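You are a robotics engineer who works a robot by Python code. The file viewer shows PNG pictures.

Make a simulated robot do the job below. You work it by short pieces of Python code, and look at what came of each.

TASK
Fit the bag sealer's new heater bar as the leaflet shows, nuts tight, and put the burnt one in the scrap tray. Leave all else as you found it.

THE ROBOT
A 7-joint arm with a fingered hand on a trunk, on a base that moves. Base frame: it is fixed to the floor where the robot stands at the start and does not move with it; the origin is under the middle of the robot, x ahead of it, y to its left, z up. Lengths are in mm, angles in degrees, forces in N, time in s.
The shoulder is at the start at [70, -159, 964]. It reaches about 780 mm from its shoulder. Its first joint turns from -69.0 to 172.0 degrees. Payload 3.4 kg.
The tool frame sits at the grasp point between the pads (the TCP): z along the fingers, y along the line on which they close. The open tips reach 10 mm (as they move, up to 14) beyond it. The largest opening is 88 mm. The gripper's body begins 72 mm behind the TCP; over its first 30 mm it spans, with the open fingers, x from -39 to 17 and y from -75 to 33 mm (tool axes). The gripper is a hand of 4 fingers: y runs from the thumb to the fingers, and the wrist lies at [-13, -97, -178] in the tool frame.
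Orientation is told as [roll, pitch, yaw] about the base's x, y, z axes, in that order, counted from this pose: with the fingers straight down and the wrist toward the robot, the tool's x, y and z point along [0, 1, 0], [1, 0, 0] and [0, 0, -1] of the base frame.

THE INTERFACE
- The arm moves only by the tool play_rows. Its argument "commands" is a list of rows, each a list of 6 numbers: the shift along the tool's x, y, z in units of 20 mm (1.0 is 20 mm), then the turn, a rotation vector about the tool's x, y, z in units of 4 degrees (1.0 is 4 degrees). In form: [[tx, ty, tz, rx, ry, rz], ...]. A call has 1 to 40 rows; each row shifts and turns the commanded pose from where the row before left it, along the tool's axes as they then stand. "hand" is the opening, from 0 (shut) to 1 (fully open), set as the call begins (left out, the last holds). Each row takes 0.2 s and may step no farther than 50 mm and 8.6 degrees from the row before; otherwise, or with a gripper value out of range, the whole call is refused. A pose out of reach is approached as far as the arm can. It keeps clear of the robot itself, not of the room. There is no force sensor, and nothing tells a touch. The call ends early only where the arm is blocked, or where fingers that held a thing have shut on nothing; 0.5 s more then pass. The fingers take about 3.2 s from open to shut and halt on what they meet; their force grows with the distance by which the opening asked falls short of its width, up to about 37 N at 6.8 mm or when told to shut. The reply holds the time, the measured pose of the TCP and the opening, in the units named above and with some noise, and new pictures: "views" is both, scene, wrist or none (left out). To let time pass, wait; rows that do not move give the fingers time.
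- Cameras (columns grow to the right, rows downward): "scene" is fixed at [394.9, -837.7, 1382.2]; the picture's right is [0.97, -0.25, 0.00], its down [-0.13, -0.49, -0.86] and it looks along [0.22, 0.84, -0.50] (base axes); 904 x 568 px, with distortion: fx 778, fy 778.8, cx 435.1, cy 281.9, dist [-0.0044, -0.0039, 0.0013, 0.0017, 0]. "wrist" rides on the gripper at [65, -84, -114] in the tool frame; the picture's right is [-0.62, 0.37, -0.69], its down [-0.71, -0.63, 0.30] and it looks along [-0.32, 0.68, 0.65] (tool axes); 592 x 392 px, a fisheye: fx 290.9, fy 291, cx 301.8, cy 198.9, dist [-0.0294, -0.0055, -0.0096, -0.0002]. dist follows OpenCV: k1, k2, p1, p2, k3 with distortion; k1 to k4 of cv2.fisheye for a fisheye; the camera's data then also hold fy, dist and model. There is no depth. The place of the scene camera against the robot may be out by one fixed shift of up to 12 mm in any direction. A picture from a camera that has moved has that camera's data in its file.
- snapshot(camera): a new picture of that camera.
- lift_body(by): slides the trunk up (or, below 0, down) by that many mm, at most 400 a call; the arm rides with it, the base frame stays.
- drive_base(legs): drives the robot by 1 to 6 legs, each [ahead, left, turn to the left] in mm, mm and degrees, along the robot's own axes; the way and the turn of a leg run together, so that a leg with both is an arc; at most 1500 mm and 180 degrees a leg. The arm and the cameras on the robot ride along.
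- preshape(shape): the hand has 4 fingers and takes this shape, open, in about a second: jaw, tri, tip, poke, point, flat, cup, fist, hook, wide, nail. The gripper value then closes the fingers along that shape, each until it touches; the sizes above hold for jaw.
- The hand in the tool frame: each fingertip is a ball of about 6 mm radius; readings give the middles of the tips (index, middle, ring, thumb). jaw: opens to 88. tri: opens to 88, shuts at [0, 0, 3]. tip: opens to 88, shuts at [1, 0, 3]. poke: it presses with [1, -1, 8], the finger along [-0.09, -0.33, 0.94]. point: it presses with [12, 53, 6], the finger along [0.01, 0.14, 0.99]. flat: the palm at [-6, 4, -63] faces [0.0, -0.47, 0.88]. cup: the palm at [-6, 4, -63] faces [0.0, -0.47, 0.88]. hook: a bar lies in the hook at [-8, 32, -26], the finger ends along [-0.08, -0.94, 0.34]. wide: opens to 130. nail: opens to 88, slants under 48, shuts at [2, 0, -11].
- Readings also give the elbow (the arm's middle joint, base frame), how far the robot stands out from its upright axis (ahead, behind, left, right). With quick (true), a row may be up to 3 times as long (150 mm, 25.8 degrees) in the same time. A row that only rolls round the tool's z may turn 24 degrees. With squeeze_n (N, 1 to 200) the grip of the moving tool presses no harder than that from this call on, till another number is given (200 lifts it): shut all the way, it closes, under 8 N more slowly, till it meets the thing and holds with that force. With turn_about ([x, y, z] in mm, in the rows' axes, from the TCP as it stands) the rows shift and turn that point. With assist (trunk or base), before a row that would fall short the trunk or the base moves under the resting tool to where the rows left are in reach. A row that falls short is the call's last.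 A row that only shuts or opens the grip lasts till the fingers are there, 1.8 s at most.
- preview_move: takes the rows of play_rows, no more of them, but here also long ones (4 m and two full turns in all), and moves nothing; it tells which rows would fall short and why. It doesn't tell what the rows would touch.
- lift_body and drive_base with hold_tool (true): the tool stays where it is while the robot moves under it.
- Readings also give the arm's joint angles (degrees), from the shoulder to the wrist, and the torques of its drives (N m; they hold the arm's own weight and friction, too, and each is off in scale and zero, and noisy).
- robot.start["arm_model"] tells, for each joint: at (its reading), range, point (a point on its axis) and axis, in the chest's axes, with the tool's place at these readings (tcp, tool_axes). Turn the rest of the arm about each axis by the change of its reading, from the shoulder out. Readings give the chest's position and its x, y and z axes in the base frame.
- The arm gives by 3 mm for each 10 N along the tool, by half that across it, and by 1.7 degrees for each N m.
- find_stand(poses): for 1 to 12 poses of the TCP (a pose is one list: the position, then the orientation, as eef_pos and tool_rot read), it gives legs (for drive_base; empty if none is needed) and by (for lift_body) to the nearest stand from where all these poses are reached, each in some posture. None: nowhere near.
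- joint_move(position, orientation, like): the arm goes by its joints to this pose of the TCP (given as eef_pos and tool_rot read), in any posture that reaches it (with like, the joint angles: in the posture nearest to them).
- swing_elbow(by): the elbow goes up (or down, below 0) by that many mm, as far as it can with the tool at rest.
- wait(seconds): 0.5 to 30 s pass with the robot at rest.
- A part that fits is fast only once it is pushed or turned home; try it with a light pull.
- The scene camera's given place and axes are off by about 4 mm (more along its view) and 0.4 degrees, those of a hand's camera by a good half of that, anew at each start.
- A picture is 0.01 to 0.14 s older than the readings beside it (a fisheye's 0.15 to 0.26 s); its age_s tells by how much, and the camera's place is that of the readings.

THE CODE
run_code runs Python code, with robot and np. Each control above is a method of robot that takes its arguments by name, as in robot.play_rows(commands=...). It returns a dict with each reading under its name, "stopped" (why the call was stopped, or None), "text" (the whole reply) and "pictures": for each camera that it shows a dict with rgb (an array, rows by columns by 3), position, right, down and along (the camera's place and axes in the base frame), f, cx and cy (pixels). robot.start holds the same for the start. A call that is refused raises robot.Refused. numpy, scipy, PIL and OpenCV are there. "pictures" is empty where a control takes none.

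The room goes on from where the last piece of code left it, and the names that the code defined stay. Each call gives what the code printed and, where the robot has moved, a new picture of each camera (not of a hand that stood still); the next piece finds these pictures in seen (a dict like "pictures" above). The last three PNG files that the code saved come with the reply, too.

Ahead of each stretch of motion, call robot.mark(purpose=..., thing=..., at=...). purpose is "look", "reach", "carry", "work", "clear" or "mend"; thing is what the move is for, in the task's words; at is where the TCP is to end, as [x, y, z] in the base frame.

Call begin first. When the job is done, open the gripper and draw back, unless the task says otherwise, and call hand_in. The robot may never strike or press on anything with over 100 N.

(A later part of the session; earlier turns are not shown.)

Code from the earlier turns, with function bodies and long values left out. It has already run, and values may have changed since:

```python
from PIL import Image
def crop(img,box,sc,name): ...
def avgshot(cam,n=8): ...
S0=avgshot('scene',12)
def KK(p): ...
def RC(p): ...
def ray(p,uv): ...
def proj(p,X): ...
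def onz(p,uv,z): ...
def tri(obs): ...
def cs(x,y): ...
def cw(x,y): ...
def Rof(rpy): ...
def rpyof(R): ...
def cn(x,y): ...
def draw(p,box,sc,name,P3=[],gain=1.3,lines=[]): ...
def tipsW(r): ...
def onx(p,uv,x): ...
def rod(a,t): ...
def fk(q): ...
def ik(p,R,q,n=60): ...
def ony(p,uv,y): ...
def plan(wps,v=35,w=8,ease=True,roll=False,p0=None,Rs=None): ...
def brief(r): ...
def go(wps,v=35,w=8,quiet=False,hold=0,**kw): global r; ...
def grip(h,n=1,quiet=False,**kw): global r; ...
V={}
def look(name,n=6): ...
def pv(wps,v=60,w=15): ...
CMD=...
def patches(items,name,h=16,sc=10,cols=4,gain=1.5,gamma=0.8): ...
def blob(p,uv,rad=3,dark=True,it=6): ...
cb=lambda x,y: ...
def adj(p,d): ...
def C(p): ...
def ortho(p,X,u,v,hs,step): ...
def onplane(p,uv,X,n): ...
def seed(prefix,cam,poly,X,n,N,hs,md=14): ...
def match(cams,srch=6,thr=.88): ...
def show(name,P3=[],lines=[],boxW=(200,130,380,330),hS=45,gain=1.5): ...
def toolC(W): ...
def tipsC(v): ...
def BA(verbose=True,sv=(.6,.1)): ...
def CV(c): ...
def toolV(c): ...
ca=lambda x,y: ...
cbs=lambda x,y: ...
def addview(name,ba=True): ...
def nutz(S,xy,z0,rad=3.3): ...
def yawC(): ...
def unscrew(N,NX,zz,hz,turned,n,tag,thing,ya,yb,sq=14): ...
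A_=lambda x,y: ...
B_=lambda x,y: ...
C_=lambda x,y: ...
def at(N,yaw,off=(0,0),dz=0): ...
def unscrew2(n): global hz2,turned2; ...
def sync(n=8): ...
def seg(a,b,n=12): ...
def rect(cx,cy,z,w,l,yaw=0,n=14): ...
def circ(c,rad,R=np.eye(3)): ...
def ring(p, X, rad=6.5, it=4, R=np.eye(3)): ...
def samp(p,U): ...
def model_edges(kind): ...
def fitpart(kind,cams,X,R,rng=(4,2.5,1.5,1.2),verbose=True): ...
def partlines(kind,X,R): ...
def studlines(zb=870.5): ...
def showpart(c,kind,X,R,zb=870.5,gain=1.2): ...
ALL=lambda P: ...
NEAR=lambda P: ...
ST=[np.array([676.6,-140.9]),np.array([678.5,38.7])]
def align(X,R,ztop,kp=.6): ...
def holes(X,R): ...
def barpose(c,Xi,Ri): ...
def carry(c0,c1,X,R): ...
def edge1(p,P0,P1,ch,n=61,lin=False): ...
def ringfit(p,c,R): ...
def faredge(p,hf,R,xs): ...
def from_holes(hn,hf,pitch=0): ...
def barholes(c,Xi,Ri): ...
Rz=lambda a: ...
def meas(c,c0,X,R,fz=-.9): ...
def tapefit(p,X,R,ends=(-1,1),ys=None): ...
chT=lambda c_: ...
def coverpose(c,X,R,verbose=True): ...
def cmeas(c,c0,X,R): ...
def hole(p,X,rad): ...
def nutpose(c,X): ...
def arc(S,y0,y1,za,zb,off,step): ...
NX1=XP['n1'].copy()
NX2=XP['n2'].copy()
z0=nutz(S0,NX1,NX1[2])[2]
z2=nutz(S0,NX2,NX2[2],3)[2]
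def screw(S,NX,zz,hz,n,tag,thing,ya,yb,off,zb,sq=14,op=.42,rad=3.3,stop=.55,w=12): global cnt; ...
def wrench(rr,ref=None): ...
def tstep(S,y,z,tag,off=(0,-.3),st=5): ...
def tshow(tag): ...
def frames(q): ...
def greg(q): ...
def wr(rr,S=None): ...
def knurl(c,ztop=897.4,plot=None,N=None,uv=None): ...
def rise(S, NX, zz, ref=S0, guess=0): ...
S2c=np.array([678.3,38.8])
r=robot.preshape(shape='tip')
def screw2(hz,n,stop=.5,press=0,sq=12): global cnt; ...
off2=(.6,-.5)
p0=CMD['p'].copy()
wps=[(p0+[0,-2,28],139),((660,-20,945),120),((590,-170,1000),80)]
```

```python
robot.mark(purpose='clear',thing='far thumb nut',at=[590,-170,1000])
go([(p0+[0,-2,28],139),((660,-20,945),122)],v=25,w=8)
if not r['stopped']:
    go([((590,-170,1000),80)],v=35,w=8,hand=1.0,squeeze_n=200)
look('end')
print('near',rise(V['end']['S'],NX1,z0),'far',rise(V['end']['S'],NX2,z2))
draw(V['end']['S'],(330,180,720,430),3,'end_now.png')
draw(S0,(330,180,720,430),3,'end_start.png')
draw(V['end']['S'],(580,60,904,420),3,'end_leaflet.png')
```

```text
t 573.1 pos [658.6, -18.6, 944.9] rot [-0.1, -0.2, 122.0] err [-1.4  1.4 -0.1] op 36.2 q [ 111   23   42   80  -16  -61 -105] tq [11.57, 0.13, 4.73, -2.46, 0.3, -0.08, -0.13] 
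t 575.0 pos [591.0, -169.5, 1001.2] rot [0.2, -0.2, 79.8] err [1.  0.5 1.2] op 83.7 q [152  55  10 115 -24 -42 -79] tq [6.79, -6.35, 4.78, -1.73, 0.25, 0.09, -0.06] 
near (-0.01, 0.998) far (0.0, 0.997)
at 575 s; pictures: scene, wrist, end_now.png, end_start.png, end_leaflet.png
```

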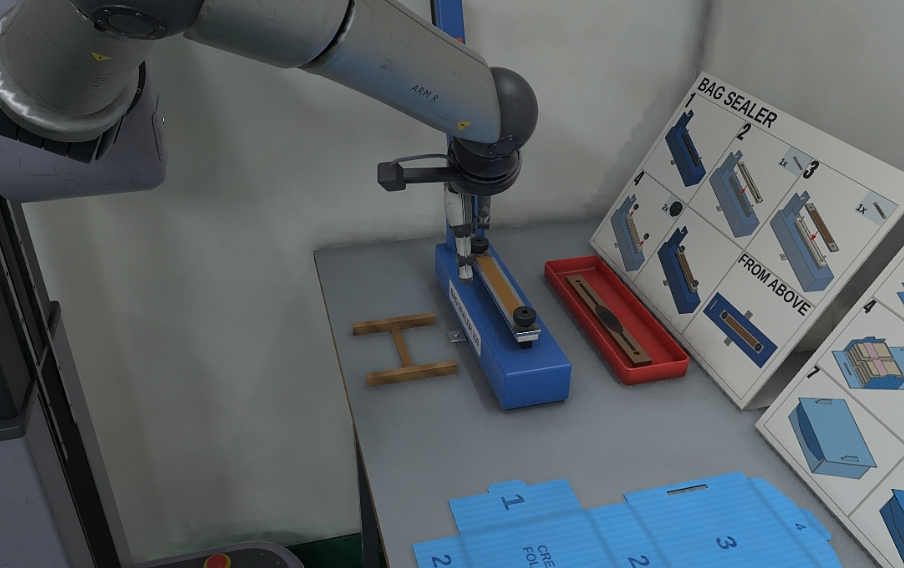

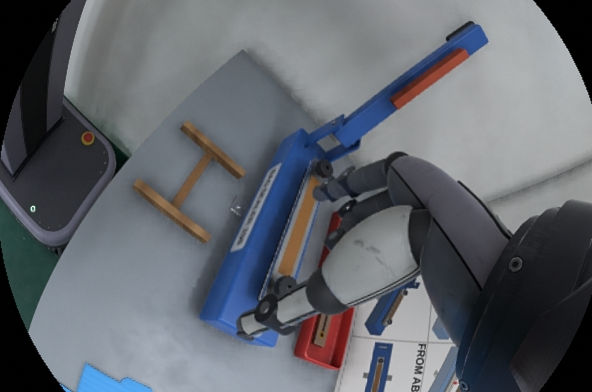

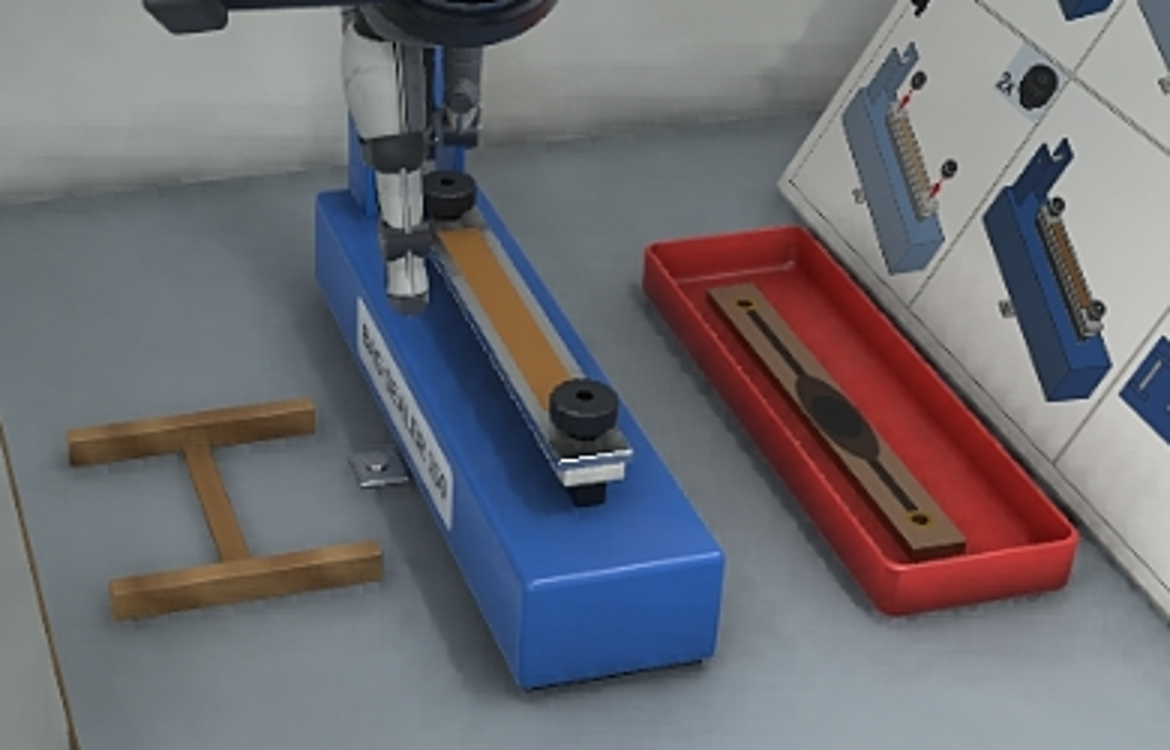

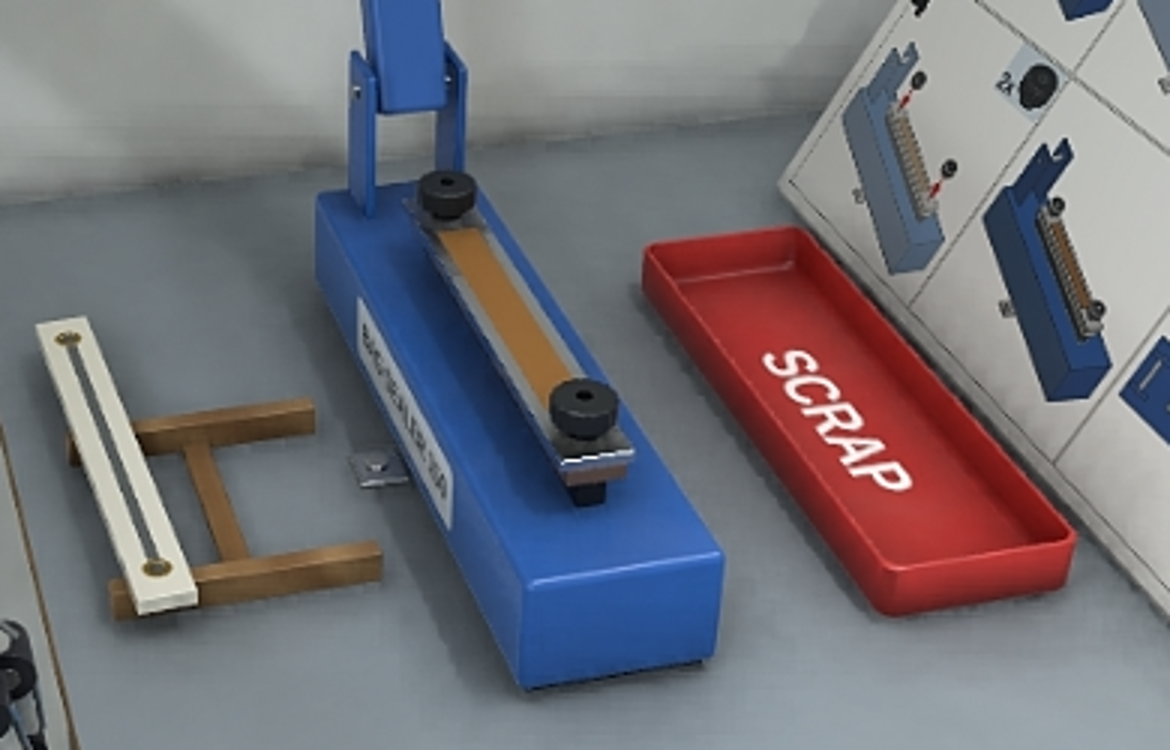

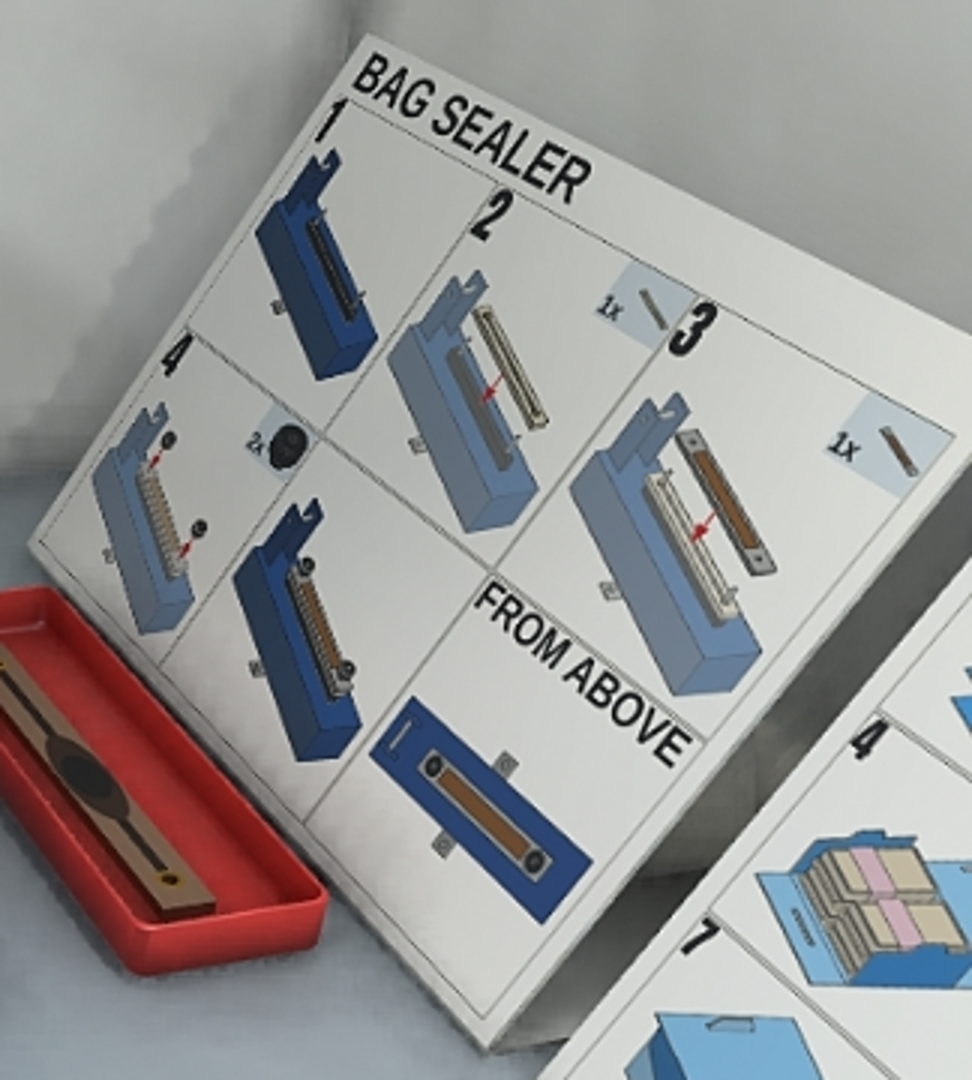

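Request:
hand_in()

```text
Handed in.
```

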